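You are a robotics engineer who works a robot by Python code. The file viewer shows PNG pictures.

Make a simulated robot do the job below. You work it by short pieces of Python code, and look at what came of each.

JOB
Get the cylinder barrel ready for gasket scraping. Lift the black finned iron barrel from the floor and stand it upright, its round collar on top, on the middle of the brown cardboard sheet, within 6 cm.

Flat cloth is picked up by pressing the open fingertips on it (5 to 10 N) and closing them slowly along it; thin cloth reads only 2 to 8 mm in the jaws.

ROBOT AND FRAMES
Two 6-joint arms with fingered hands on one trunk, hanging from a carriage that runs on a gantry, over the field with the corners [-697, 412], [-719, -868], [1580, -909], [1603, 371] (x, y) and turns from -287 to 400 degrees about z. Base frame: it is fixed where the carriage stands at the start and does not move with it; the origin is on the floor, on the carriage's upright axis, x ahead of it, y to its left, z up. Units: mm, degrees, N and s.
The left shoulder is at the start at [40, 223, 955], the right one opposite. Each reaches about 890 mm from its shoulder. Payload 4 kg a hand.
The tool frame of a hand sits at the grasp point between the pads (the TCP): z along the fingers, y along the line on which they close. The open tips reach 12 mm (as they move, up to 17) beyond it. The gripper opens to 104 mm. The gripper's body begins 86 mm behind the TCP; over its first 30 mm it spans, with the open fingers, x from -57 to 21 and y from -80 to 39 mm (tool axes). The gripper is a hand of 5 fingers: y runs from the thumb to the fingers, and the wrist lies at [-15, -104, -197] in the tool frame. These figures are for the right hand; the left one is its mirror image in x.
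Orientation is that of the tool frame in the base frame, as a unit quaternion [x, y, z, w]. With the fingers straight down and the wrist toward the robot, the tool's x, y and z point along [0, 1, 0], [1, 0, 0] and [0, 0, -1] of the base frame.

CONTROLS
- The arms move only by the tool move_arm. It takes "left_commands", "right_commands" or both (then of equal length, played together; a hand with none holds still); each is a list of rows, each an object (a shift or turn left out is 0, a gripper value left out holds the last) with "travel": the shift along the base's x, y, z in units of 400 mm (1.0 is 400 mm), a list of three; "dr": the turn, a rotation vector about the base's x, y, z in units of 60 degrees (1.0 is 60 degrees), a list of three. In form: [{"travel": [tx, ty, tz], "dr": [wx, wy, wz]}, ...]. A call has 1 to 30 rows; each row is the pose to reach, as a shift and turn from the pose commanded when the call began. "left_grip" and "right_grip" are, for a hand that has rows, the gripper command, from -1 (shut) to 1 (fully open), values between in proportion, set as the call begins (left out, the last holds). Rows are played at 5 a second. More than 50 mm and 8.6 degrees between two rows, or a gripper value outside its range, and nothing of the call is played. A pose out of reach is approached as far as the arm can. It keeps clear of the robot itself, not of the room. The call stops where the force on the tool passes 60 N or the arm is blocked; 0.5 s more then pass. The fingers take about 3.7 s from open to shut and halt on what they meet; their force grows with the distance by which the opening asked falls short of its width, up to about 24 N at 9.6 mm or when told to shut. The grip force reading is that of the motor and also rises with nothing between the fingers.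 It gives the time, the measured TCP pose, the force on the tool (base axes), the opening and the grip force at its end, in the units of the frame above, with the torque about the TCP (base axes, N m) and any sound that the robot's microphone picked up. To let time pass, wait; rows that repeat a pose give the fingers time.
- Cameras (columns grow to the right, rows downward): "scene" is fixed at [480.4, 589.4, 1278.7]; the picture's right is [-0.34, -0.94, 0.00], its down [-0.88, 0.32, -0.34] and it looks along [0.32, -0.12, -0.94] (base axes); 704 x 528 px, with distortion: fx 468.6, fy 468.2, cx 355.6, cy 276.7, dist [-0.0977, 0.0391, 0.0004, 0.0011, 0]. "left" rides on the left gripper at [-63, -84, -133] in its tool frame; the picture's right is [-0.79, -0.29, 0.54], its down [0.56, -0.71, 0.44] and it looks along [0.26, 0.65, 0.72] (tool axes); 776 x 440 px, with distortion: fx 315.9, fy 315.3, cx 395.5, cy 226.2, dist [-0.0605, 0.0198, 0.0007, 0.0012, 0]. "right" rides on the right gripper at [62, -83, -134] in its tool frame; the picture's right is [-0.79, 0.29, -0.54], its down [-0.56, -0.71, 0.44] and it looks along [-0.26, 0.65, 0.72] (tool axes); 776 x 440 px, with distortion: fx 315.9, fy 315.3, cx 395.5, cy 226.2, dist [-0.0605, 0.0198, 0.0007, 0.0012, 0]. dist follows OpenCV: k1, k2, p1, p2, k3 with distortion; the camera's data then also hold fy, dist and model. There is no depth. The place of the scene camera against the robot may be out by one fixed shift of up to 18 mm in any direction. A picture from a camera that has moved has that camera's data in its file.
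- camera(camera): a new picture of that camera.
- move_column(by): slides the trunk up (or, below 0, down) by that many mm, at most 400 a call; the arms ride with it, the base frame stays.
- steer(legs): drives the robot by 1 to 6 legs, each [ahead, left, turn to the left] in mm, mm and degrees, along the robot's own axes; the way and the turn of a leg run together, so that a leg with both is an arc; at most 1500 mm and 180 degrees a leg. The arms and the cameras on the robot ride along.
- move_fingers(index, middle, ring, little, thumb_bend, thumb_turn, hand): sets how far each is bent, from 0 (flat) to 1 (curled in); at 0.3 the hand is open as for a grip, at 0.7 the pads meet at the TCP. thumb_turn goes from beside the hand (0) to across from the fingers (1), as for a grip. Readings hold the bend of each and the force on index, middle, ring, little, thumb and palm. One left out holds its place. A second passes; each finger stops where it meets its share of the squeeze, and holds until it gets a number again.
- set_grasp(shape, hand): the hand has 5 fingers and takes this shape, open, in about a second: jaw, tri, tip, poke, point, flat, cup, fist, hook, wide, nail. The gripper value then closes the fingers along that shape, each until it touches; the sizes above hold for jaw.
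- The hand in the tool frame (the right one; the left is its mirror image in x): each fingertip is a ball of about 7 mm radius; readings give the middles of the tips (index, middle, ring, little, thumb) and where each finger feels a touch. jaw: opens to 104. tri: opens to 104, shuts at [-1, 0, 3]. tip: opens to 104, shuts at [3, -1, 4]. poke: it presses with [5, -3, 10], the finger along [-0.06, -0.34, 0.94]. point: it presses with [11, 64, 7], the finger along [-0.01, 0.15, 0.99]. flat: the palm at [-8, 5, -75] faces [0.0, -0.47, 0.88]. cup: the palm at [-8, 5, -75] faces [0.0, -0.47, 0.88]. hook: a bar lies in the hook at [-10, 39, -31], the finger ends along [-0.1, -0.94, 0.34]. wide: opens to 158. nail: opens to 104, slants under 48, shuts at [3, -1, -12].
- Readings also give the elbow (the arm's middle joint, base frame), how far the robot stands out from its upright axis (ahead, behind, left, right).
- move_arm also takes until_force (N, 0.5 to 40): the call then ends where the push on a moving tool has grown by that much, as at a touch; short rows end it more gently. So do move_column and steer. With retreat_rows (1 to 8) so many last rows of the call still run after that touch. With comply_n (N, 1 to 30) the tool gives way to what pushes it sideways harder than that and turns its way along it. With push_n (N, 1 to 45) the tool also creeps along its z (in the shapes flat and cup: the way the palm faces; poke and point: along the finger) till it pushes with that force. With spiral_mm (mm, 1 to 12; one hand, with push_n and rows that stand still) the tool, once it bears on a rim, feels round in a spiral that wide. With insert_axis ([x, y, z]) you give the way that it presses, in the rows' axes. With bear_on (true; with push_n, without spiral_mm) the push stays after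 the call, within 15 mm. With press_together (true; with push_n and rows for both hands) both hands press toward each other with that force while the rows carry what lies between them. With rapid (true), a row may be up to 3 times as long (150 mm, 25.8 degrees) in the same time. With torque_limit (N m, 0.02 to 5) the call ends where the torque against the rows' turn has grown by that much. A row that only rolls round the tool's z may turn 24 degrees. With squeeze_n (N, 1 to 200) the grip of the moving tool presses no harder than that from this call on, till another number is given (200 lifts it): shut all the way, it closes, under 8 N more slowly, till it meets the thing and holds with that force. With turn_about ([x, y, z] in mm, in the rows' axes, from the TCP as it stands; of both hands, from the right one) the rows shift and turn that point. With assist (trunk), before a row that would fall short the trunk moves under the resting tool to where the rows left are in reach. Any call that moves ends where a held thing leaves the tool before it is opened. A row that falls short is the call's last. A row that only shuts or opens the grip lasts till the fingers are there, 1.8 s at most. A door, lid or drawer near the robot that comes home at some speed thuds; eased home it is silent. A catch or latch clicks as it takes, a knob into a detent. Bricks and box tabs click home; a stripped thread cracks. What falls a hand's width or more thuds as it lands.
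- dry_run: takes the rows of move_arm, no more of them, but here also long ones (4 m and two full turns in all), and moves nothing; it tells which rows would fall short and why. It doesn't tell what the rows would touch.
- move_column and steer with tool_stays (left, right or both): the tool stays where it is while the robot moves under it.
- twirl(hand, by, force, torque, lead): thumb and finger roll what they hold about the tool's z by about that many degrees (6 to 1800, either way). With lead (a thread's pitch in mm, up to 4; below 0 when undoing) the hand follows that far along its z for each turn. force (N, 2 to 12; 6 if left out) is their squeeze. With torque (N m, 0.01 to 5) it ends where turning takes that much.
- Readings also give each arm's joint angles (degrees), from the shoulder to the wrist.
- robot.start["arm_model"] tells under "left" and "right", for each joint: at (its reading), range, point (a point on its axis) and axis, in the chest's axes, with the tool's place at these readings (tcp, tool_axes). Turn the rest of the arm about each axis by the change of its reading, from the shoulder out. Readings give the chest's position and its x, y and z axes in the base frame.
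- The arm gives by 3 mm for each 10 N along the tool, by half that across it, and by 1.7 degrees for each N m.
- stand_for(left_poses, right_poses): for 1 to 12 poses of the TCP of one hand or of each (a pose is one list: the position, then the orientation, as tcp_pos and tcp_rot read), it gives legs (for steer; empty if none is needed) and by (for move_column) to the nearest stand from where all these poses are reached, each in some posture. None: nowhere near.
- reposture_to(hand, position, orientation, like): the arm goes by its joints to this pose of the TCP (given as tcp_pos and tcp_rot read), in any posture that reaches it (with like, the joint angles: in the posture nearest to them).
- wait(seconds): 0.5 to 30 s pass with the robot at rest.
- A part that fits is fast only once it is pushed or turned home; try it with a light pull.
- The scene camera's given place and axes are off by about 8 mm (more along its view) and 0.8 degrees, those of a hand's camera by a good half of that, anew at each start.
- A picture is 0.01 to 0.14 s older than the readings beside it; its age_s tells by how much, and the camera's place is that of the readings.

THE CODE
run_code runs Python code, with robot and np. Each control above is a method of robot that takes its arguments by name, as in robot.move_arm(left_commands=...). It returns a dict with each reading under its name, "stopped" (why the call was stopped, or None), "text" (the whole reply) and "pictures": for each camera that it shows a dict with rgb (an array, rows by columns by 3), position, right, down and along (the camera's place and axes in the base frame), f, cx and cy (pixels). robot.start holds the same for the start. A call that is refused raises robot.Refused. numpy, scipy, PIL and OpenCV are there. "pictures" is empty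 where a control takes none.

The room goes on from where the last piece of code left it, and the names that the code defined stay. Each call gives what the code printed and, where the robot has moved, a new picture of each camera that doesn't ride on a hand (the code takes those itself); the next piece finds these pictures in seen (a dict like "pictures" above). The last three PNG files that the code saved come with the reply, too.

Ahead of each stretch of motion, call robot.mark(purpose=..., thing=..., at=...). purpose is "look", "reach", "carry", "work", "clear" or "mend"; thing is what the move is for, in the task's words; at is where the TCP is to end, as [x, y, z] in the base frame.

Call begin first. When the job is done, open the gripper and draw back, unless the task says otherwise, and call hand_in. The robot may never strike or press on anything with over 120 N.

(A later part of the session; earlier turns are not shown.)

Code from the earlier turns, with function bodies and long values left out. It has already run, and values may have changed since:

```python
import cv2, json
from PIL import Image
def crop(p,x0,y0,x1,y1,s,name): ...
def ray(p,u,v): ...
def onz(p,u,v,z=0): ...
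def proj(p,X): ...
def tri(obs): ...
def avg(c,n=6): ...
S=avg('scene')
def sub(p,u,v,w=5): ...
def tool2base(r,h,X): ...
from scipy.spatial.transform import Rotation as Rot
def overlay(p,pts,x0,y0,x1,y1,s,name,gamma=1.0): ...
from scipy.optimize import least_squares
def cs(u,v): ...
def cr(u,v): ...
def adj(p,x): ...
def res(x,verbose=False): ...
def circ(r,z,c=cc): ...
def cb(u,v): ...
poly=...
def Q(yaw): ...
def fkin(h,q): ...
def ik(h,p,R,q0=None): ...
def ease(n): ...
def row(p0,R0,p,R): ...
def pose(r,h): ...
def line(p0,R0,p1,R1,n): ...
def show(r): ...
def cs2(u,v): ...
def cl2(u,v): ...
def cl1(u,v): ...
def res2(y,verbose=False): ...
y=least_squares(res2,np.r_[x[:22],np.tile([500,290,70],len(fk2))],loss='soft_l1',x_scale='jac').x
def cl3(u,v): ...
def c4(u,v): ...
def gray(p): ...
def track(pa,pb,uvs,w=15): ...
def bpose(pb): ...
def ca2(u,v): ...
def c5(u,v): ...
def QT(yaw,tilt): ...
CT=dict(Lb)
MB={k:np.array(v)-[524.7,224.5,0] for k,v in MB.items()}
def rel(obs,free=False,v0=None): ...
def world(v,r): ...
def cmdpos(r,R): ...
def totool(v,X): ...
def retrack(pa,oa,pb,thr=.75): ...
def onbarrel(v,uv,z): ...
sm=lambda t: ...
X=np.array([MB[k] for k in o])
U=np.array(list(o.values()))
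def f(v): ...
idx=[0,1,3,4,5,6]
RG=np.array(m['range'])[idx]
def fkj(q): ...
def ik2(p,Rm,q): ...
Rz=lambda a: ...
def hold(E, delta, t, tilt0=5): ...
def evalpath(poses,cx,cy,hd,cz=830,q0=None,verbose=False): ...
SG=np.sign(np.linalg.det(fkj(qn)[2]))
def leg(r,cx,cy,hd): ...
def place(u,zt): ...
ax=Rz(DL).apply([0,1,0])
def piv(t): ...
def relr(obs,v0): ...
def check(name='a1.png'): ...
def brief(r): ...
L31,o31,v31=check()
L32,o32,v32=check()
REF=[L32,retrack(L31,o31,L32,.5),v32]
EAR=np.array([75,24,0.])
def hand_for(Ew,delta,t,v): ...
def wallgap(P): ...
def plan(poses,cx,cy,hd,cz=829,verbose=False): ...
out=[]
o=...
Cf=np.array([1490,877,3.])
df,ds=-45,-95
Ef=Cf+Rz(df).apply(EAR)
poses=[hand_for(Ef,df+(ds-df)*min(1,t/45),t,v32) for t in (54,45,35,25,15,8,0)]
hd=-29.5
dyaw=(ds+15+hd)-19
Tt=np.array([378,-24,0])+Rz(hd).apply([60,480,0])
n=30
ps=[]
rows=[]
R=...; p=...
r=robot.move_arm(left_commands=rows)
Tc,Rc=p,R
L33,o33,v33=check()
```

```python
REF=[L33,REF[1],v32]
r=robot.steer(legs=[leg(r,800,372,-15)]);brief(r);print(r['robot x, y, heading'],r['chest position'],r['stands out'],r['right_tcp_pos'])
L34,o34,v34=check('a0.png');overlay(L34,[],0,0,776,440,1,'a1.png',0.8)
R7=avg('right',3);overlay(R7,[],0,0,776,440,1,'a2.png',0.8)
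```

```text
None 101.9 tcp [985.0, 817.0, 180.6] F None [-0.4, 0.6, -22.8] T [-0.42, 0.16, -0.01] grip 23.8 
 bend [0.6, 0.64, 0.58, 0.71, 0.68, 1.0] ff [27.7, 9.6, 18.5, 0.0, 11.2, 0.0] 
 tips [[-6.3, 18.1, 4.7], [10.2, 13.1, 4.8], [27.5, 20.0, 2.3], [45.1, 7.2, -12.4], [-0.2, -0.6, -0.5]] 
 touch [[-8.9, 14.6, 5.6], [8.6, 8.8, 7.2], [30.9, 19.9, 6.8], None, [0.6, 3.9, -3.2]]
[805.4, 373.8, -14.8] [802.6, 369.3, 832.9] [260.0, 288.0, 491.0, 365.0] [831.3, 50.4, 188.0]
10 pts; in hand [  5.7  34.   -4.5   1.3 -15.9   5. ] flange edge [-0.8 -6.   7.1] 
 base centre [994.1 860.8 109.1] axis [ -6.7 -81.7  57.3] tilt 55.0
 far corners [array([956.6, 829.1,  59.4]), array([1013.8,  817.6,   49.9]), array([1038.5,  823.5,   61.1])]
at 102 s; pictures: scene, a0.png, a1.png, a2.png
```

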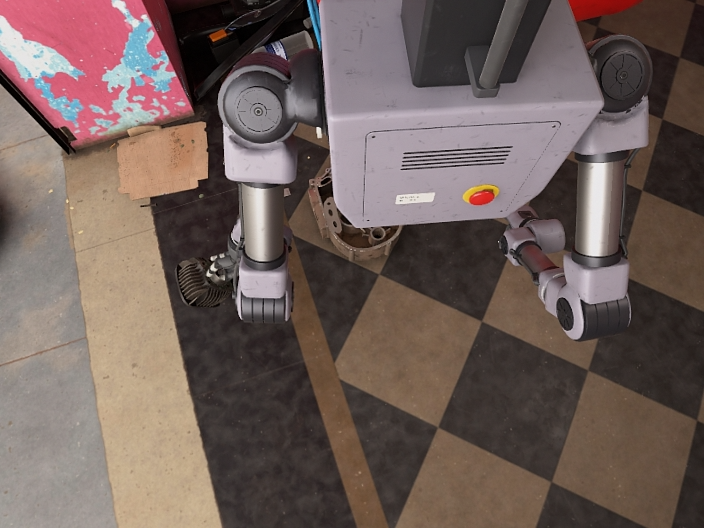

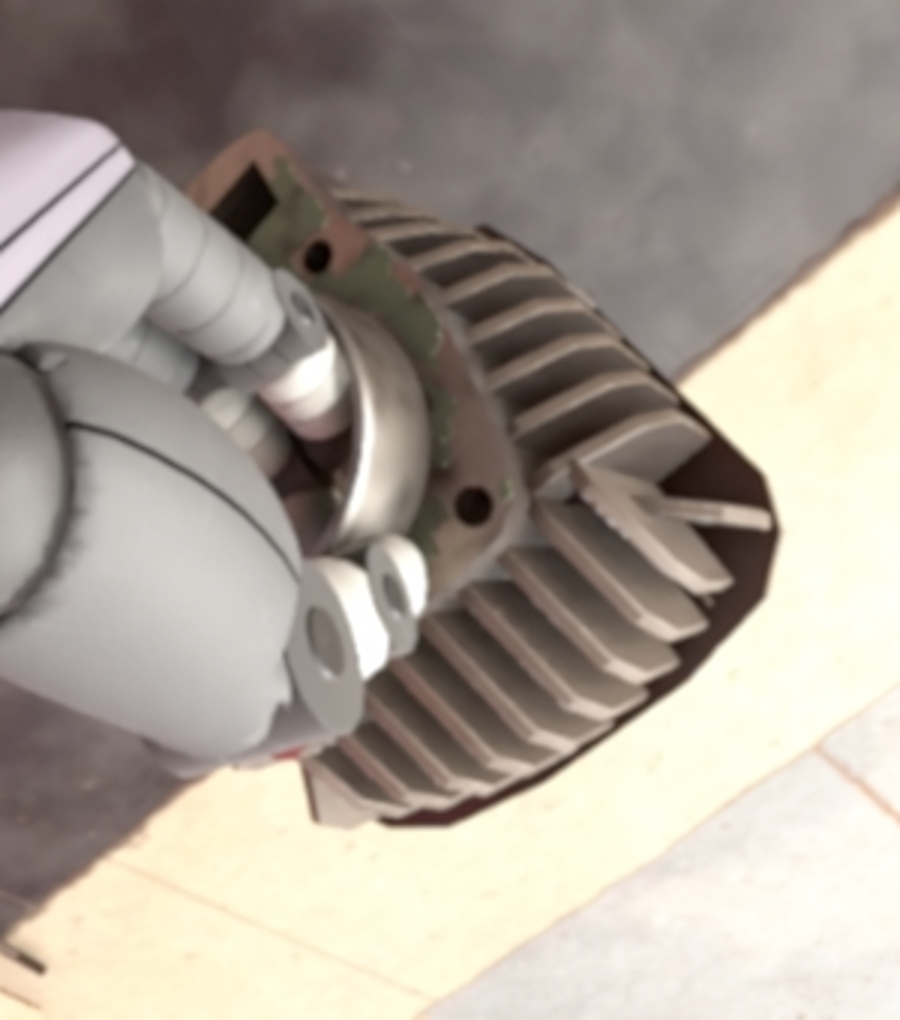

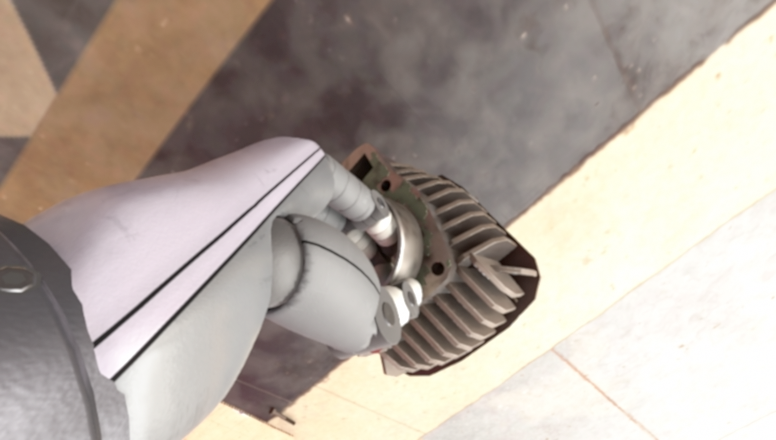

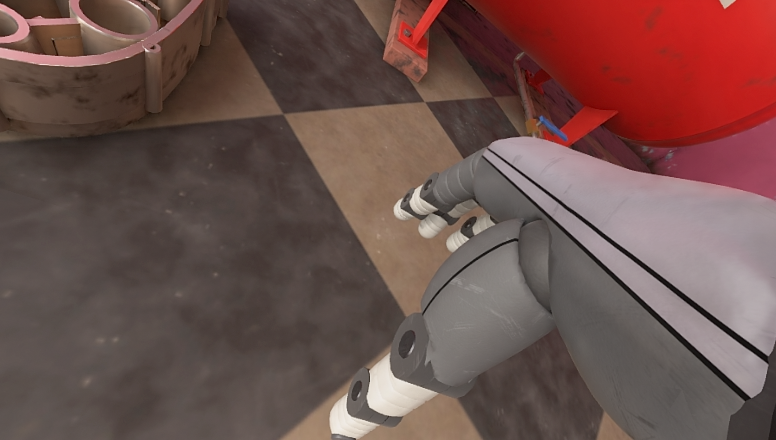

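```python
t_=r['time']
r=robot.steer(legs=[leg(r,1220,374,-14.8)]);brief(r);print(r['time']-t_,r['robot x, y, heading'],r['chest position'],r['stands out'],r['right_tcp_pos'],r['right_ft_force'])
print([l for l in r['text'].split('\n') if not l.startswith(('left','right'))])
L35,o35,v35=check('a0.png')
p,R=pose(r,'left')
def worldcam(p,R):
    c=dict(CT);c['position']=p+R.apply(CT['position']+[3,-1,0])
    for k in('right','down','along'): c[k]=R.apply(CT[k])
    return c
W35=worldcam(p,R);W35['rgb']=L35['rgb']
dens=np.concatenate([np.linspace(poly[i],poly[(i+1)%10],8) for i in range(10)])
dens=np.array([X for X in dens if np.dot(X-W35['position'],W35['along'])/np.linalg.norm(X-W35['position'])>.55])
overlay(W35,dens,0,0,776,440,2,'a1.png',1.2)
S5=adj(avg('scene',4),y[:6]);overlay(S5,[p,[1507,894,3]],80,70,330,270,4,'a2.png',0.9)
```

```text
None 104.9 tcp [1400.7, 815.0, 181.4] F None [0.7, 0.5, -21.8] T [-0.42, 0.15, 0.02] grip 23.8 
 bend [0.6, 0.64, 0.58, 0.71, 0.68, 1.0] ff [27.4, 9.5, 18.2, 0.0, 11.4, 0.0] 
 tips [[-6.3, 18.1, 4.7], [10.2, 13.1, 4.8], [27.5, 20.0, 2.3], [45.1, 7.2, -12.4], [-0.2, -0.6, -0.5]] 
 touch [[-8.9, 15.1, 6.8], [8.8, 9.5, 7.1], [30.9, 20.9, 6.7], None, [0.0, 3.5, -2.9]]
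3.0 [1216.5, 367.8, -15.2] [1215.9, 369.0, 832.3] [260.0, 287.0, 491.0, 365.0] [1243.9, 50.7, 187.5] [-0.8, -0.2, -0.6]
['time: 104.9', 'trunk travel left (down, up): [-6.0, 794.0]', 'robot x, y, heading: [1216.5, 367.8, -15.2]', 'stands out: [260.0, 287.0, 491.0, 365.0]', 'chest position: [1215.9, 369.0, 832.3]', 'chest axes: [[0.9652, -0.2616, 0.0005], [0.2616, 0.9652, -0.0009], [-0.0003, 0.001, 1.0]]']
10 pts; in hand [  5.7  34.1  -4.4   1.3 -15.9   5. ] flange edge [-0.8 -5.9  7.1] 
 base centre [1409.9  858.8  109.9] axis [ -7.1 -81.7  57.2] tilt 55.1
 far corners [array([1372.4,  827.3,   60.2]), array([1429.5,  815.6,   50.6]), array([1454.2,  821.4,   61.9])]
at 105 s; pictures: scene, a0.png, a1.png, a2.png
```

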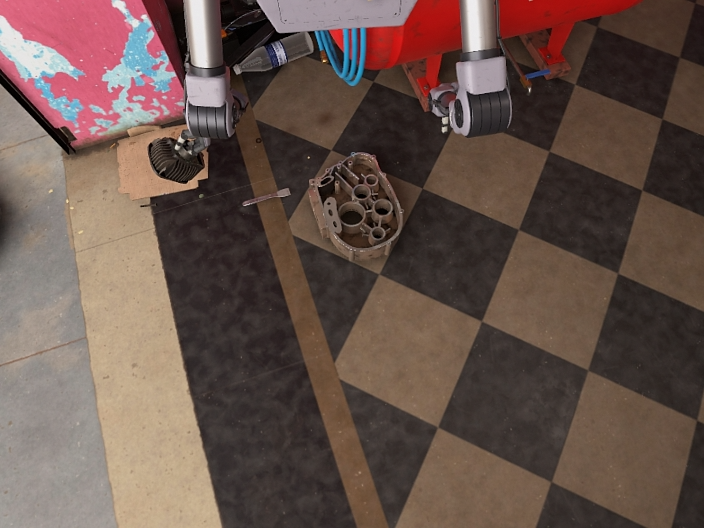

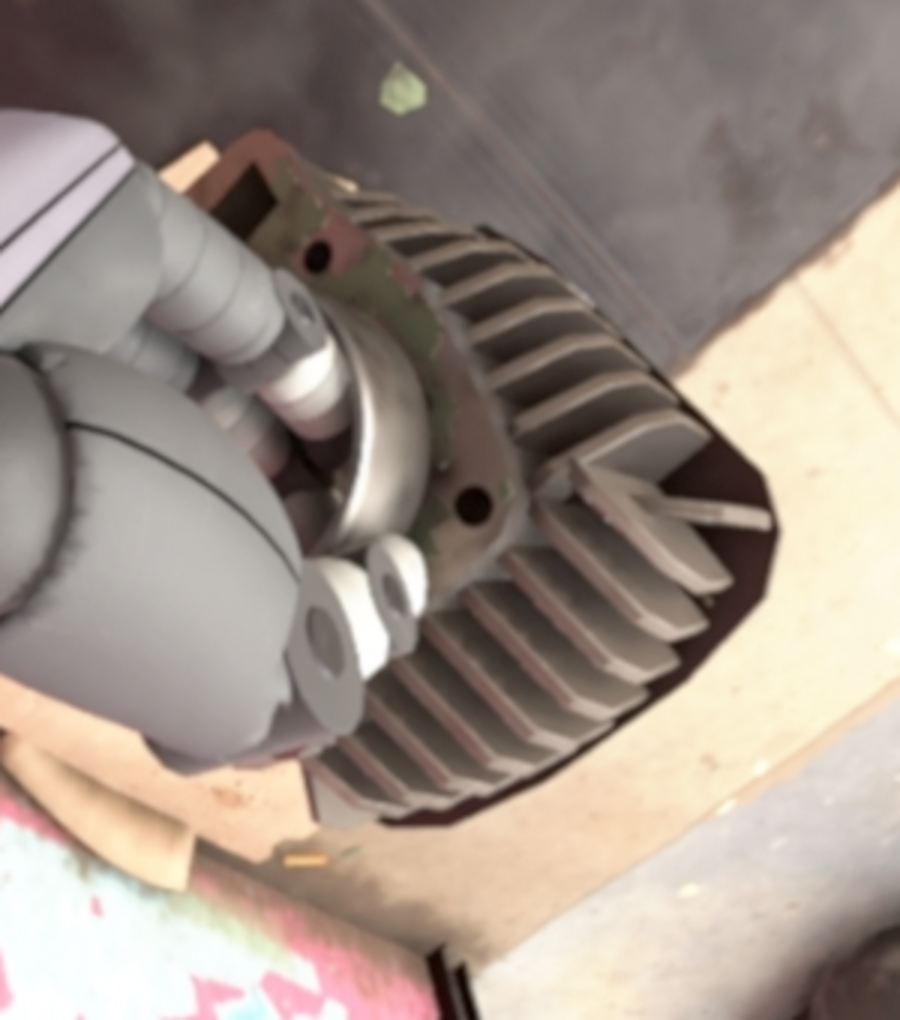

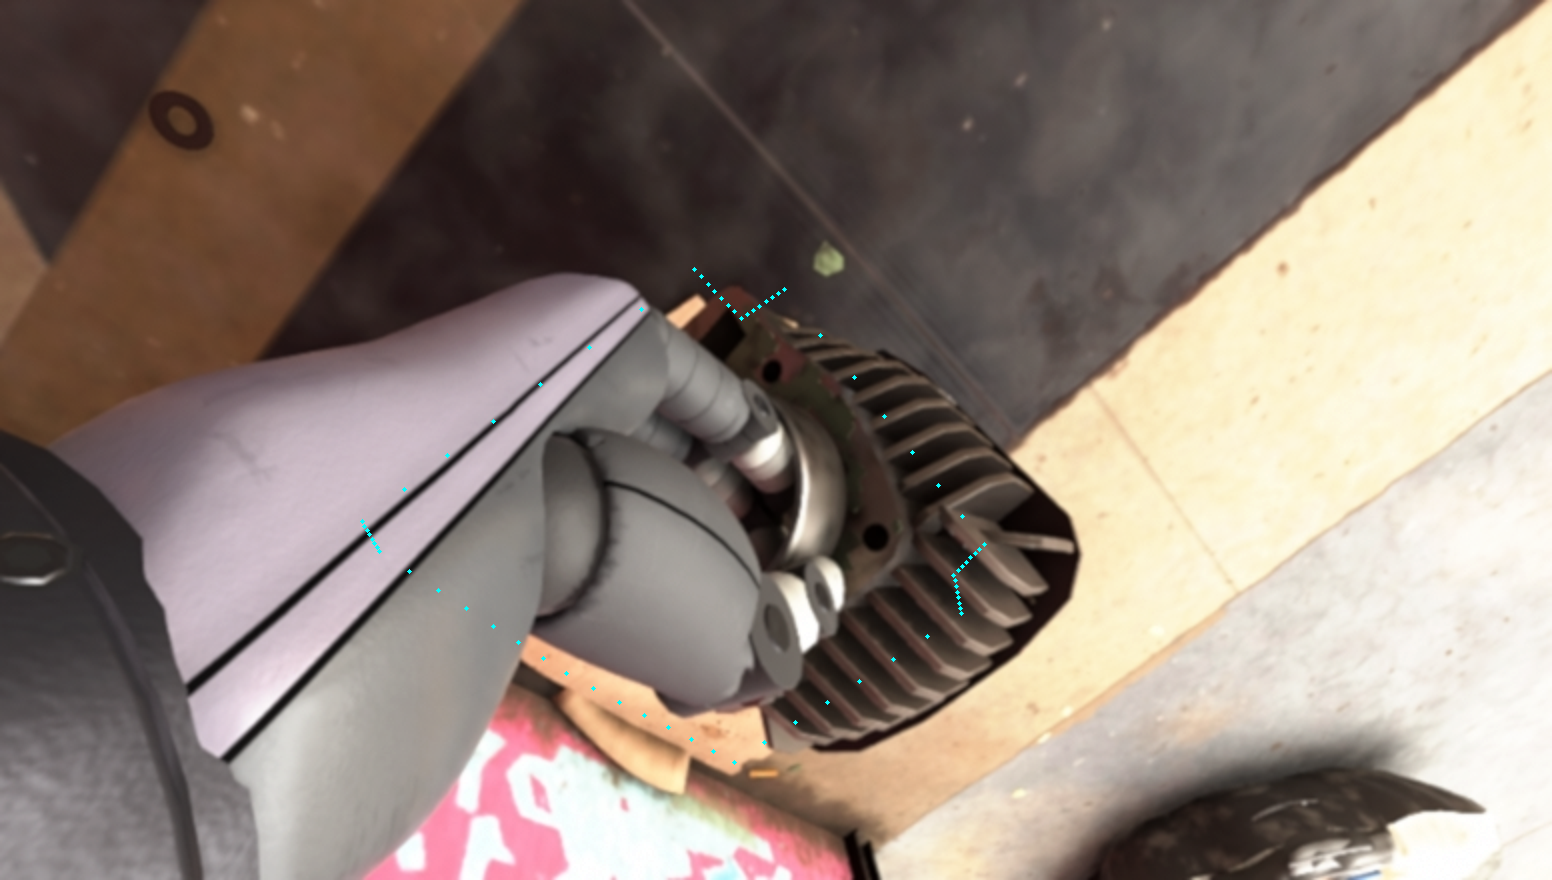

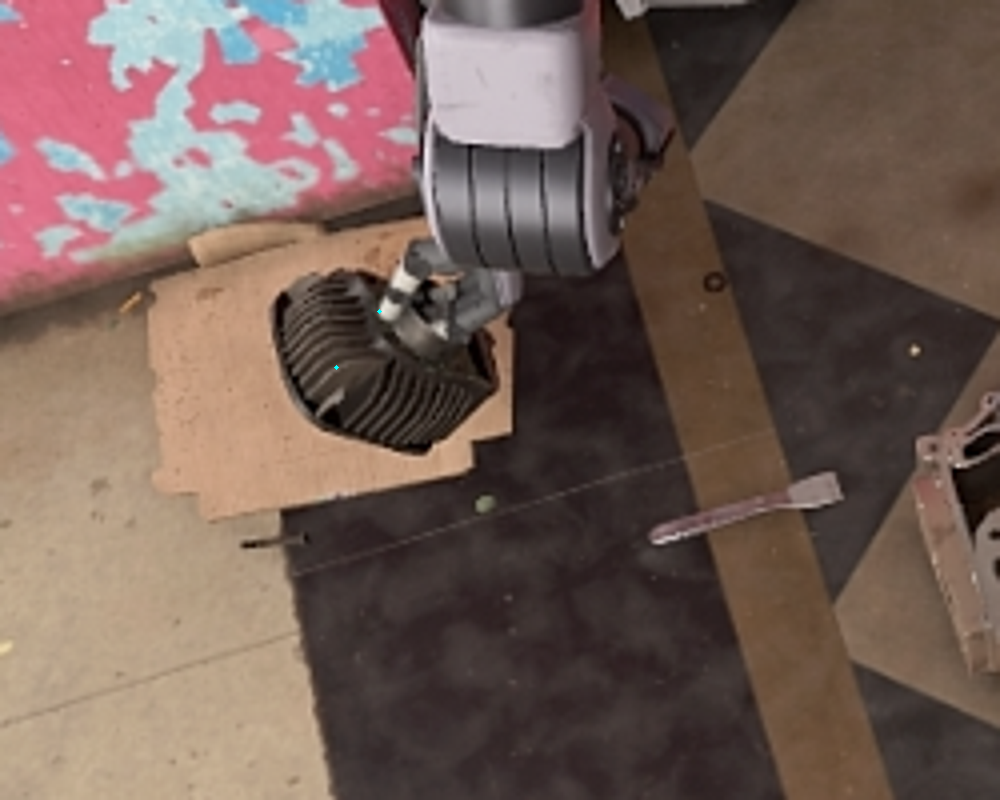

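```python
Sb0=adj(S,y[:6])
poly2=np.array([onz(Sb0,*cb(*uv),3) for uv in [(226,303),(490,232),(725,187),(757,195),(768,527),(708,542),(708,583),(312,662),(297,620),(232,612)]])
M=cv2.moments(poly2[:,:2].astype(np.float32));mid=np.array([M['m10']/M['m00'],M['m01']/M['m00']]);print('middle (scene)',mid)
h=lambda u,v:(u/2-.5,v/2-.5)
ds_=[]
for nm,a_,b_,z in [('corner',h(700,295),cb(768,527),3),('far corner',h(738,774),cb(226,303),3),('scrap',h(829,261),cb(727,635),0),('washer',h(182,120),(80+714/4-.5,70+282/4-.5),0),('butt',h(763,773),cb(196,335),2)]:
    A_,B_=onz(W35,*a_,z),onz(Sb0,*b_,z);print(nm,A_,B_,A_-B_);ds_.append((A_-B_)[:2])
print('wall',onz(W35,*h(515,685)),onz(W35,*h(840,835)))
mid2=mid+np.mean(ds_,0);print('middle',mid2)
Rc=Rz(14.5)*Rc;print(np.degrees((R*Rc.inv()).as_rotvec()));Tc=cmdpos(r,Rc);print(Tc)
for Cf,df in [([1502,882,3.],-30),([1500,878,3.],-35),([1500,880,3.],-25)]:
    Ef=np.array(Cf)+Rz(df).apply(EAR)
    poses=[hand_for(Ef,df+(-97-df)*min(1,t/45),t,v35) for t in (55,45,35,25,15,8,0)]
    print(Cf,df,np.array(plan(poses,1216,369,-15,832) or [0]))
    print(robot.dry_run(left_commands=[row(Tc,Rc,*q_) for q_ in poses]+[row(Tc,Rc,poses[-1][0]-[0,0,4],poses[-1][1])])['text'].split('\n')[0])
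```

```text
middle (scene) [1517.8  895.7]
corner [1393.   778.5    3. ] [1393.7  769.3    3. ] [-0.7  9.2  0. ]
far corner [1650.7 1041.6    3. ] [1652.3 1030.9    3. ] [-1.6 10.7  0. ]
scrap [1338.4  814.1    0. ] [1337.9  806.     0. ] [0.5 8.1 0. ]
washer [1477.8  581.5    0. ] [1478.8  575.2    0. ] [-1.   6.3 -0. ]
butt [1640.3 1058.7    2. ] [1637.5 1051.2    2. ] [2.8 7.4 0. ]
wall [1664.9  857.3    0. ] [1669.8 1182.2    0. ]
middle [1517.8  904.1]
[ 0.   0.1 -0. ]
[1400.4  816.8  181.5]
[1502, 882, 3.0] -30 [  27.2   22.3   23.4 1629.6]
every row is in reach
[1500, 878, 3.0] -35 [  26.1   21.2   28.  1625. ]
every row is in reach
[1500, 880, 3.0] -25 [  32.1   22.7   23.4 1629.6]
every row is in reach
at 105 s; pictures: scene
```

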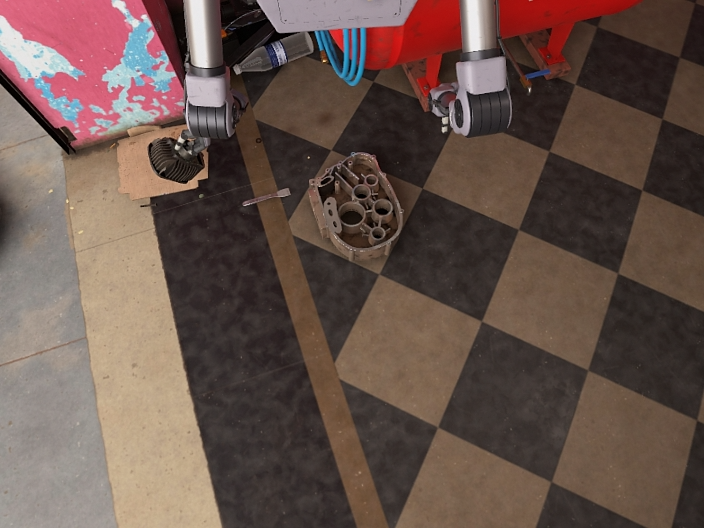

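```python
print('pillar edge',proj(Sb0,[[1663,757,z] for z in (0,200,400)]))
Cf=np.array([1503,887,3.]);df=-27;Ef=Cf+Rz(df).apply(EAR)
for tk in (45,35,28):
    poses=[hand_for(Ef,df+(-97-df)*min(1,t/tk),t,v35) for t in (55,45,35,30,25,20,15,10,5,0)]
    print(tk,np.array(plan(poses,1216,369,-15,832) or [0]))
# ear as it hangs now, in the commanded frame
Rb=Rc*Q(0).inv()*Rot.from_rotvec(np.radians(v35[3:]));earv=Rc.apply(v35[:3]+[3,-1.5,0])+Rb.apply(EAR-[0,0,72.5]);print(earv,Tc+earv,Ef)
Ta=Ef-earv+[0,0,9]
rows=line(Tc,Rc,Ta,Rc,12)
for k,rw in enumerate(rows): rw['travel'][2]=rows[-1]['travel'][2]*ease(12)[k]**1.5
r=robot.move_arm(left_commands=rows);brief(r)
assert not r['stopped']
r=robot.move_arm(left_commands=[{'travel':[0,0,-2*k/400]} for k in range(1,10)],until_force=7);brief(r)
Tc=cmdpos(r,Rc);print(Tc,Tc+earv)
L36,o36,v36=check()
```

```text
pillar edge [[193.9 114.5]
 [174.2  72.2]
 [149.   18.2]]
45 [  25.8   23.1   20.2 1632.8]
35 [  24.1   23.1   18.9 1634.1]
28 [ -29.1    3.    13.1 1639.9]
[  28.8   -1.2 -133.2] [1429.2  815.6   48.3] [1580.7  874.3    3. ]
None 107.6 tcp [1548.8, 872.1, 143.7] F None [-0.1, 0.0, -22.4] T [-0.42, 0.16, 0.0] grip 24.1 
 bend [0.6, 0.64, 0.58, 0.71, 0.68, 1.0] ff [27.8, 9.6, 18.3, 0.0, 11.4, 0.0] 
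 tips [[-6.3, 18.1, 4.7], [10.2, 13.1, 4.8], [27.5, 20.0, 2.3], [45.1, 7.2, -12.4], [-0.2, -0.6, -0.5]] 
 touch [[-9.0, 14.5, 5.4], [9.2, 8.2, 6.9], [31.0, 20.6, 6.8], None, [0.5, 4.2, -2.3]]
stopped in row 4 (left hand): the force on the tool changed by as much as was asked; the commanded pose now lies on the row's line, as far along as the tool got 108.9 tcp [1550.5, 873.5, 140.9] F None [-1.2, 0.8, -20.0] T [-0.45, 0.16, 0.02] grip 24.2 
 bend [0.6, 0.65, 0.59, 0.71, 0.68, 1.0] ff [26.8, 8.6, 17.9, 0.0, 12.5, 0.1] 
 tips [[-6.3, 18.1, 4.7], [10.2, 13.1, 4.8], [27.5, 20.0, 2.3], [45.1, 7.2, -12.4], [-0.2, -0.6, -0.5]] 
 touch [[-9.1, 14.9, 5.2], [8.6, 7.7, 6.3], [31.5, 19.5, 7.6], None, [0.0, 2.9, -3.5]]
[1551.8  875.8  141.9] [1580.6  874.6    8.7]
11 pts; in hand [  5.2  33.   -5.6   1.2 -15.9   4.5] flange edge [-1.  -7.   5.9] 
 base centre [1559.   916.6   70.7] axis [ -6.7 -81.7  57.3] tilt 55.0
 far corners [array([1521. ,  885.1,   21.4]), array([1577.9,  873.3,   11.3]), array([1602.8,  879. ,   22.3])]
at 111 s; pictures: scene, a1.png
```

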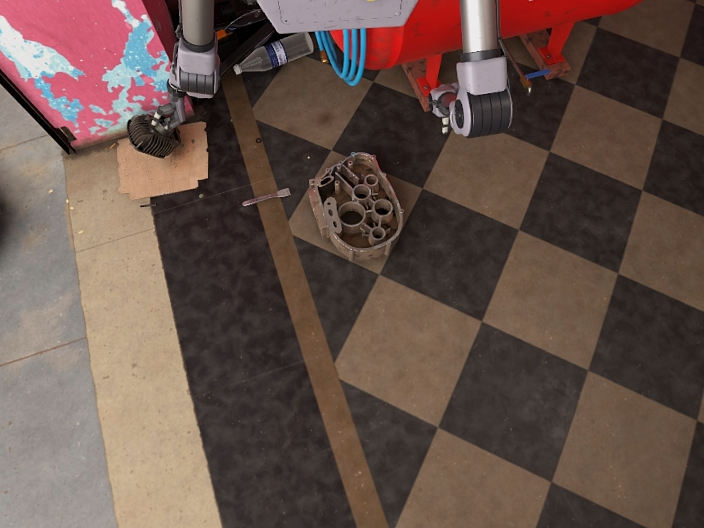

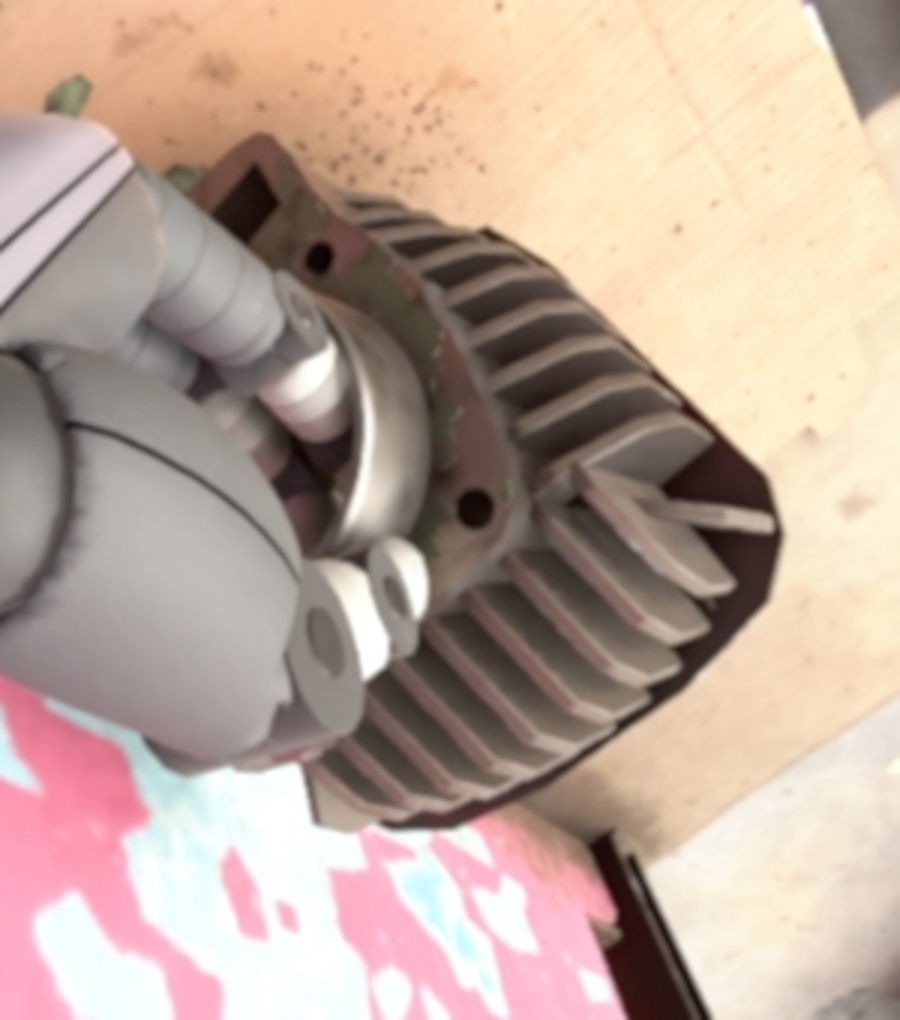

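```python
E0=Tc+earv
Rb0=Rc*Q(0).inv()*Rot.from_rotvec(np.radians(v35[3:]))
d0,t0_,sp=Rb0.as_euler('ZYZ',degrees=True);print(d0,t0_,sp)
n=28;rows=[];ps=[]
for k in np.arange(1,n+1)/n:
    s=sm(k);t=t0_*(1-s);w=np.clip((s-.1)/.9,0,1)**1.15
    Rb=Rz(d0+(df-d0)*w)*Rot.from_euler('y',t,degrees=True)*Rz(sp*(1-s));dR=Rb*Rb0.inv()
    p=E0+[-2*s,0,-3.2*sm(k/.2)]-dR.apply(earv);R=dR*Rc
    rows.append(row(Tc,Rc,p,R));ps.append((p,R))
print(np.array(plan(ps,1216,369,-15,832)),ps[-1][0])
d=robot.dry_run(left_commands=rows)['text'];print(d);assert 'fall short' not in d
robot.mark(purpose='carry',thing='cylinder barrel',at=[float(v) for v in ps[-1][0]])
r=robot.move_arm(left_commands=rows+[rows[-1]]);brief(r);Tc,Rc=ps[-1];print(r['left_joint angles'])
print([l for l in r['text'].split('\n') if not l.startswith(('left','right'))])
L37,o37,v37=check()
```

```text
-95.02063841488929 55.05849554703672 -0.5189916296998015
[  28.8   23.4   18.7 1634.3] [1468.7  897.1   82.9]
every row is in reach
left fingertips at the last pose, as now bent (base frame): [[1478.0, 883.0, 74.0], [1483.0, 900.0, 74.0], [1500.0, 910.0, 74.0], [1501.0, 930.0, 91.0], [1468.0, 898.0, 84.0]]
None 119.9 tcp [1475.9, 894.9, 84.6] F None [2.7, -3.1, -6.0] T [0.42, -0.7, -0.53] grip 23.8 
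 bend [0.62, 0.67, 0.63, 0.71, 0.68, 1.0] ff [22.7, 6.8, 20.2, 0.0, 16.5, 0.0] 
 tips [[-6.9, 16.3, 4.9], [9.6, 10.1, 4.7], [26.7, 16.1, 1.0], [45.1, 7.2, -12.4], [-0.8, -2.8, -0.8]] 
 touch [[-8.6, 14.3, 5.3], [9.4, 4.3, 5.7], [34.9, 39.2, -25.7], None, [0.1, 1.4, -2.3]]
[-17.2, 38.0, 0.0, 44.9, 95.2, -34.7, -85.0]
['time: 119.9', 'trunk travel left (down, up): [-6.0, 794.0]', 'robot x, y, heading: [1216.6, 367.8, -15.2]', 'stands out: [261.0, 286.0, 652.0, 364.0]', 'chest position: [1216.8, 367.8, 832.3]', 'chest axes: [[0.9652, -0.2616, 0.0009], [0.2616, 0.9652, -0.0008], [-0.0007, 0.001, 1.0]]']
6 pts; in hand [  8.   33.8  -3.    3.2 -13.3   6.7] flange edge [ 0.4 -6.5  6.9] 
 base centre [1509.3  892.4    6.9] axis [-0.8 -7.6 99.7] tilt 4.4
 far corners [array([1548.9,  835. ,    2.8]), array([1584.5,  882. ,    6.7]), array([1582.6,  909.6,    8.8])]
at 122 s; pictures: scene, a1.png
```

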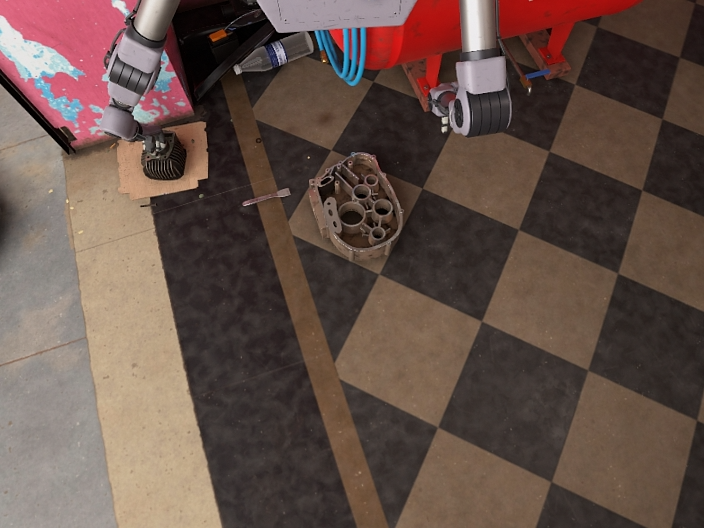

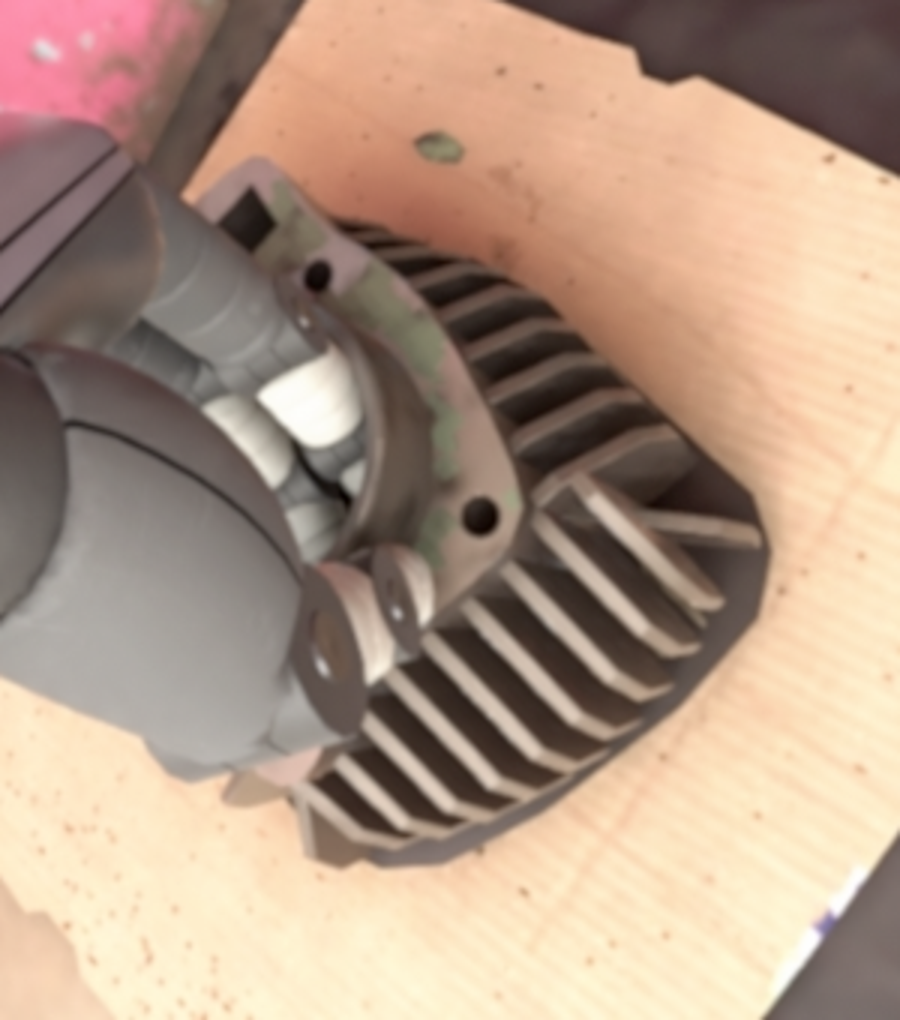

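```python
robot.mark(purpose='clear',thing='cylinder barrel',at=[1400,790,260])
tip=Tc+Rc.apply([10,16,4]);hx=Rc.apply([1,0,0]);hx[2]=0;hx/=np.linalg.norm(hx);ud=np.cross(hx,[0,0,1]);print(hx,ud)
def rel_pose(a,sh):
    dR=Rot.from_rotvec(-hx*np.radians(a));return tip+dR.apply(Tc-tip)+sh,dR*Rc
ps=[rel_pose(a,np.array([4*f,-1.5*f,dz])) for a,f,dz in [(2,.25,0),(5,.6,0),(8,.9,0),(9,1,1),(9,1,3),(9,1,5),(9,1,6)]]
rows=[row(Tc,Rc,*q_) for q_ in ps]
d=robot.dry_run(left_commands=rows)['text'];print(d);assert 'fall short' not in d
r=robot.move_arm(left_commands=rows,left_grip=-0.5);brief(r);Tc,Rc=ps[-1]
L38,o38,v38=check()
```

```text
[0.5 0.8 0. ] [ 0.8 -0.5  0. ]
left hand would fall short: row 6, 7 (row 6: the arm is stretched; short by 3.0 mm and 2.0 degrees; no clear posture reaches the last pose from here; it does with the tool turned by [29.0, 7.0, -3.0] degrees about the base axes; with assist the robot looks for a place from which the rows are in reach)
left fingertips at the last pose, as now bent (base frame): [[1481.0, 882.0, 80.0], [1485.0, 900.0, 80.0], [1499.0, 911.0, 83.0], [1503.0, 930.0, 96.0], [1469.0, 898.0, 88.0]]
Traceback (most recent call last):
  File "code67", line 8, in <module>
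    d=robot.dry_run(left_commands=rows)['text'];print(d);assert 'fall short' not in d
                                                                ^^^^^^^^^^^^^^^^^^^^^
AssertionError
at 122 s; pictures: scene
```

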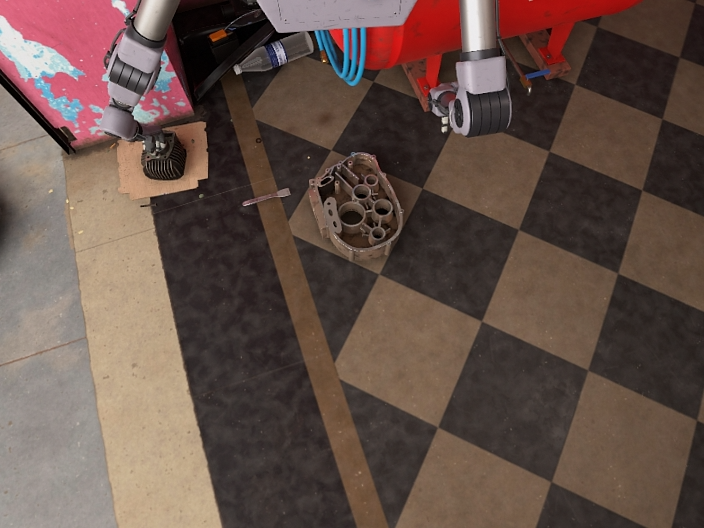

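```python
ps=[rel_pose(a,np.array([4*f,-1.5*f,dz])) for a,f,dz in [(1.5,.3,0),(3,.7,0),(4,1,0.5),(4,1,2),(4,1,4.5),(4,1,7),(4,1,9)]]
rows=[row(Tc,Rc,*q_) for q_ in ps]
d=robot.dry_run(left_commands=rows)['text'];print(d);assert 'fall short' not in d
r=robot.move_arm(left_commands=rows,left_grip=-0.5);brief(r);Tc,Rc=ps[-1]
L38,o38,v38=check('a0.png')
if max(r['left_finger forces'])<8 and not r['stopped']:
    T3=Tc+ud*5+[0,0,45]
    rows=line(Tc,Rc,T3,Rc,6)
    d=robot.dry_run(left_commands=rows)['text'];assert 'fall short' not in d
    r=robot.move_arm(left_commands=rows);brief(r);Tc=T3
    L39=avg('left',4);overlay(L39,[],0,0,776,440,2,'a1.png',1.1)
```

```text
every row is in reach
left fingertips at the last pose, as now bent (base frame): [[1482.0, 882.0, 83.0], [1485.0, 900.0, 84.0], [1500.0, 910.0, 85.0], [1504.0, 929.0, 100.0], [1470.0, 897.0, 93.0]]
None 128.4 tcp [1472.4, 895.7, 91.7] F None [-1.0, 0.3, -0.5] T [0.06, -0.06, 0.01] grip 0.0 
 bend [0.58, 0.6, 0.57, 0.6, 0.59, 1.0] ff [3.2, 0.1, 3.6, 0.1, 0.1, 0.1] 
 tips [[-8.7, 23.3, 4.0], [10.5, 19.3, 4.5], [28.0, 23.7, 0.7], [48.5, 20.9, -12.1], [0.2, -21.2, 3.8]] 
 touch [[-11.2, 20.5, 4.3], None, [35.6, 43.0, -17.8], None, None]
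2 pts; in hand [  9.1  37.6   7.8   4.3 -13.9   5.3] flange edge [ 2.7 -2.7 18.2] 
 base centre [1511.3  889.5    4. ] axis [-5.6 -2.5 99.8] tilt 3.5
 far corners [array([1550. ,  831.4,    4.7]), array([1586.2,  878. ,    7.9]), array([1584.7,  905.7,    8.6])]
None 132.3 tcp [1476.4, 894.4, 135.5] F None [-0.8, -0.1, 0.6] T [-0.02, -0.03, 0.0] grip 0.1 
 bend [0.6, 0.6, 0.6, 0.6, 0.59, 1.0] ff [0.0, 0.0, 0.1, 0.1, 0.1, 0.0] 
 tips [[-7.4, 20.1, 3.7], [10.5, 19.3, 4.5], [27.6, 19.7, 1.7], [48.5, 20.9, -12.1], [0.2, -21.2, 3.8]] 
 touch None
at 132 s; pictures: scene, a0.png, a1.png
```

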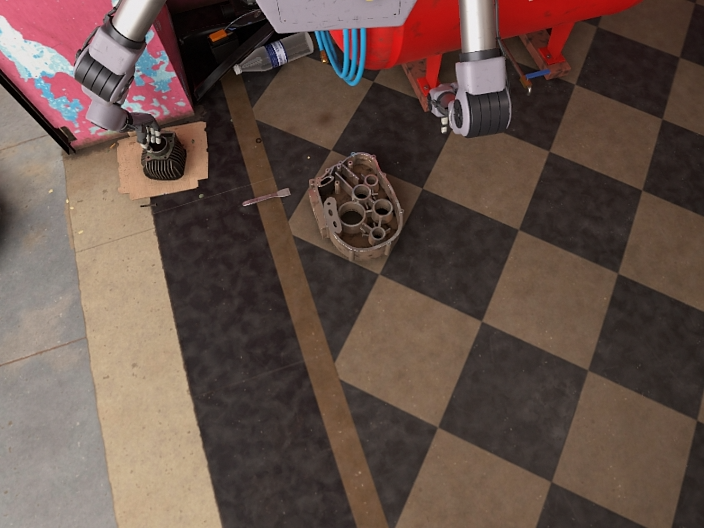

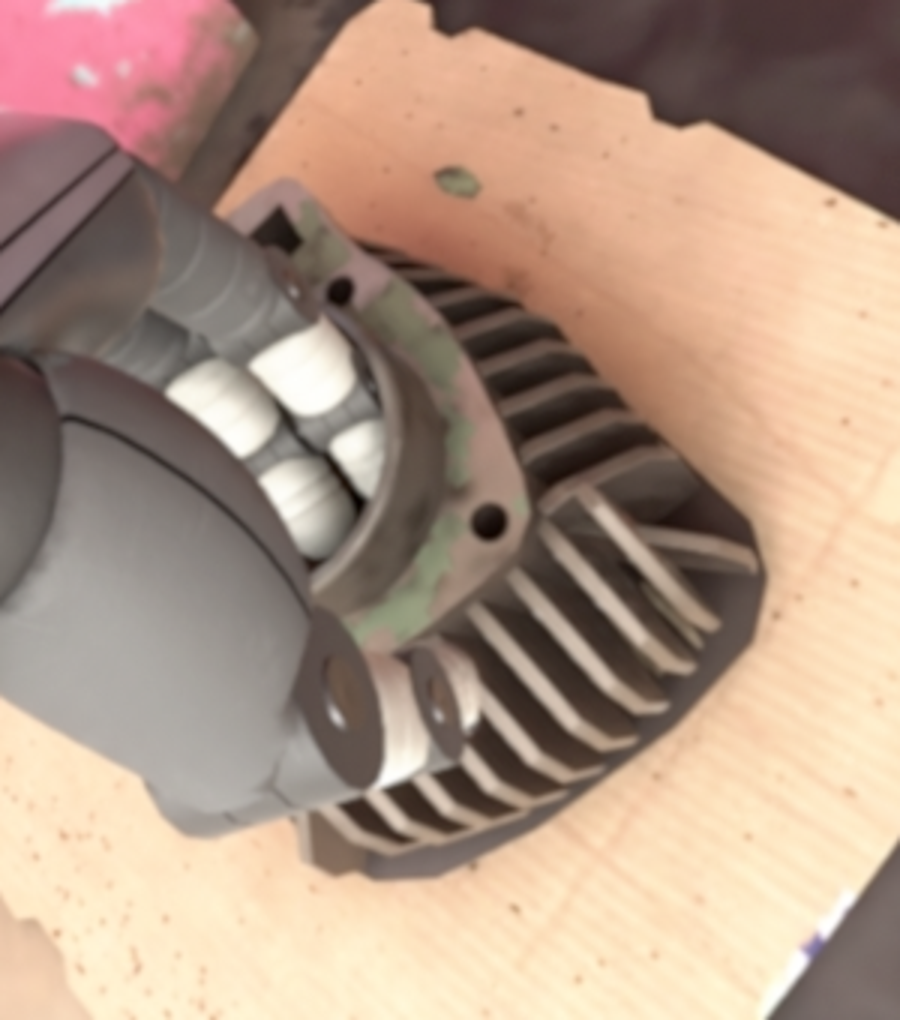

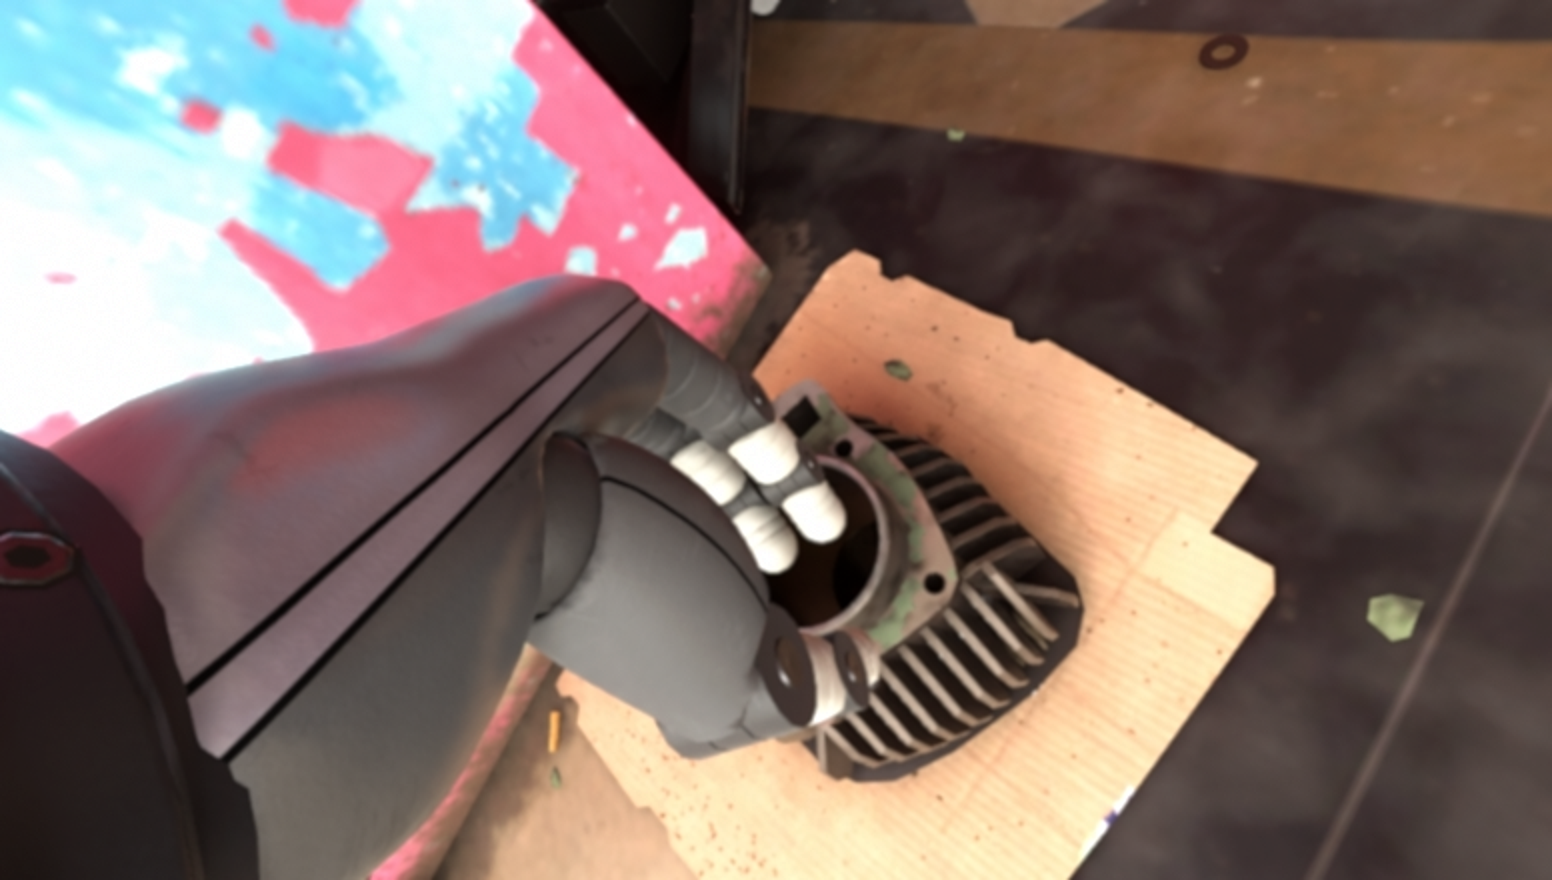

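```python
p,R=pose(r,'left');W39=worldcam(p,R)
T4=np.array([1370,700,270.])
rows=line(Tc,Rc,T4,Rc,11)
for k,rw in enumerate(rows): rw['travel'][2]=(T4[2]-Tc[2])/400*sm((k+1)/8)
d=robot.dry_run(left_commands=rows)['text'];print(d);assert 'fall short' not in d
robot.mark(purpose='clear',thing='cylinder barrel',at=[float(v) for v in T4])
r=robot.move_arm(left_commands=rows,left_grip=1);brief(r);print(r['left_grip_width'])
o=dict(h2=h(934,582),h3=h(844,448),slotR=h(804,394));X=np.array([MB[k] for k in o]);U=np.array(list(o.values()))
s=least_squares(lambda v:(proj(W39,Rz(v[2]).apply(X)+[v[0],v[1],5])-U).ravel(),[1510,890,-27]);print('barrel',s.x,np.abs(s.fun).max(),'middle',mid2,'off',np.linalg.norm(s.x[:2]-mid2))
print('sheet corners',onz(W39,*h(1258,462),4),onz(W39,*h(558,685),4),onz(W39,*h(856,250),4))
S6=adj(avg('scene',5),y[:6]);overlay(S6,[np.r_[mid,97]]+circ(60,97,mid),100,100,230,215,8,'a1.png',0.8)
dfi=np.abs(S6['rgb'].astype(int)-S['rgb'].astype(int)).sum(2);Image.fromarray(np.clip(dfi*2,0,255).astype(np.uint8)).save('a2.png')
```

```text
left hand would fall short: row 6, 7, 8, 9, 10, 11 (row 6: joint 1 at its end (1 is at the shoulder); short by 11.0 mm and 0.0 degrees; the last pose is in reach with the trunk moved by 50.0 mm; with assist the robot looks for a place from which the rows are in reach)
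left fingertips at the last pose, as now bent (base frame): [[1382.0, 684.0, 262.0], [1391.0, 698.0, 262.0], [1401.0, 713.0, 264.0], [1415.0, 729.0, 276.0], [1352.0, 711.0, 272.0]]
Traceback (most recent call last):
  File "code69", line 6, in <module>
    d=robot.dry_run(left_commands=rows)['text'];print(d);assert 'fall short' not in d
                                                                ^^^^^^^^^^^^^^^^^^^^^
AssertionError
at 132 s; pictures: scene
```

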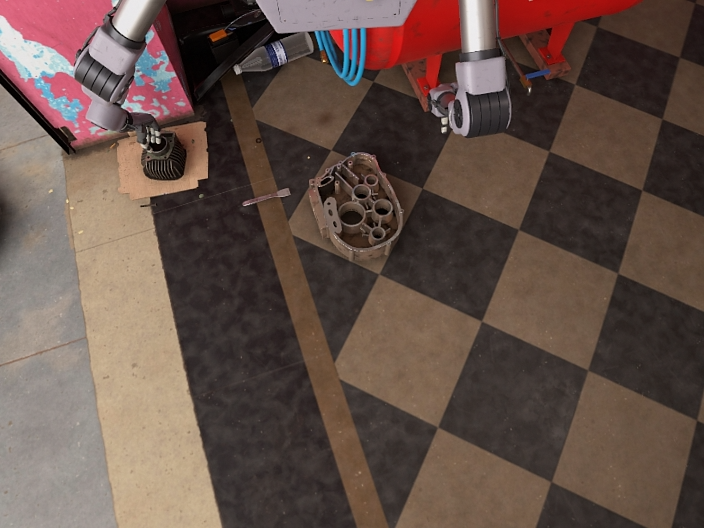

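```python
for T4 in ([1440,710,230.],[1440,710,205.],[1460,700,190.]):
    T4=np.array(T4);rows=line(Tc,Rc,T4,Rc,11)
    d=robot.dry_run(left_commands=rows)['text'];print(T4,d.split('\n')[0])
    if 'fall short' not in d: break
assert 'fall short' not in d
robot.mark(purpose='clear',thing='cylinder barrel',at=[float(v) for v in T4])
r=robot.move_arm(left_commands=rows,left_grip=1);brief(r);print(r['left_grip_width'])
o=dict(h2=h(934,582),h3=h(844,448),slotR=h(804,394));X=np.array([MB[k] for k in o]);U=np.array(list(o.values()))
s=least_squares(lambda v:(proj(W39,Rz(v[2]).apply(X)+[v[0],v[1],5])-U).ravel(),[1510,890,-27]);print('barrel',s.x,np.abs(s.fun).max(),'middle',mid2,'off',np.linalg.norm(s.x[:2]-mid2))
print('sheet corners',onz(W39,*h(1258,462),4),onz(W39,*h(558,685),4),onz(W39,*h(856,250),4))
S6=adj(avg('scene',5),y[:6]);overlay(S6,[np.r_[mid,97]]+circ(60,97,mid),100,100,230,215,8,'a1.png',0.8)
dfi=np.abs(S6['rgb'].astype(int)-S['rgb'].astype(int)).sum(2);Image.fromarray(np.clip(dfi*2,0,255).astype(np.uint8)).save('a2.png')
```

```text
[1440.  710.  230.] every row is in reach
None 134.7 tcp [1438.3, 709.9, 231.5] F None [-0.5, 0.4, 0.3] T [0.0, 0.01, 0.05] grip 0.1 
 bend [0.32, 0.3, 0.3, 0.3, 0.34, 0.98] ff [0.0, 0.0, 0.1, 0.0, 0.0, 0.1] 
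 tips [[-10.4, 55.2, 3.7], [10.0, 58.4, 4.0], [30.9, 58.2, 0.3], [55.0, 54.9, -18.0], [-0.5, -59.6, 0.7]] 
 touch None
97.0
barrel [1505.8  888.8  -26.3] 0.6597194732084688 middle [1517.8  904.1] off 19.419045235177663
sheet corners [1393.9  780.2    4. ] [1650.4 1038.6    4. ] [1611.6  736.6    4. ]
at 137 s; pictures: scene, a1.png, a2.png
```

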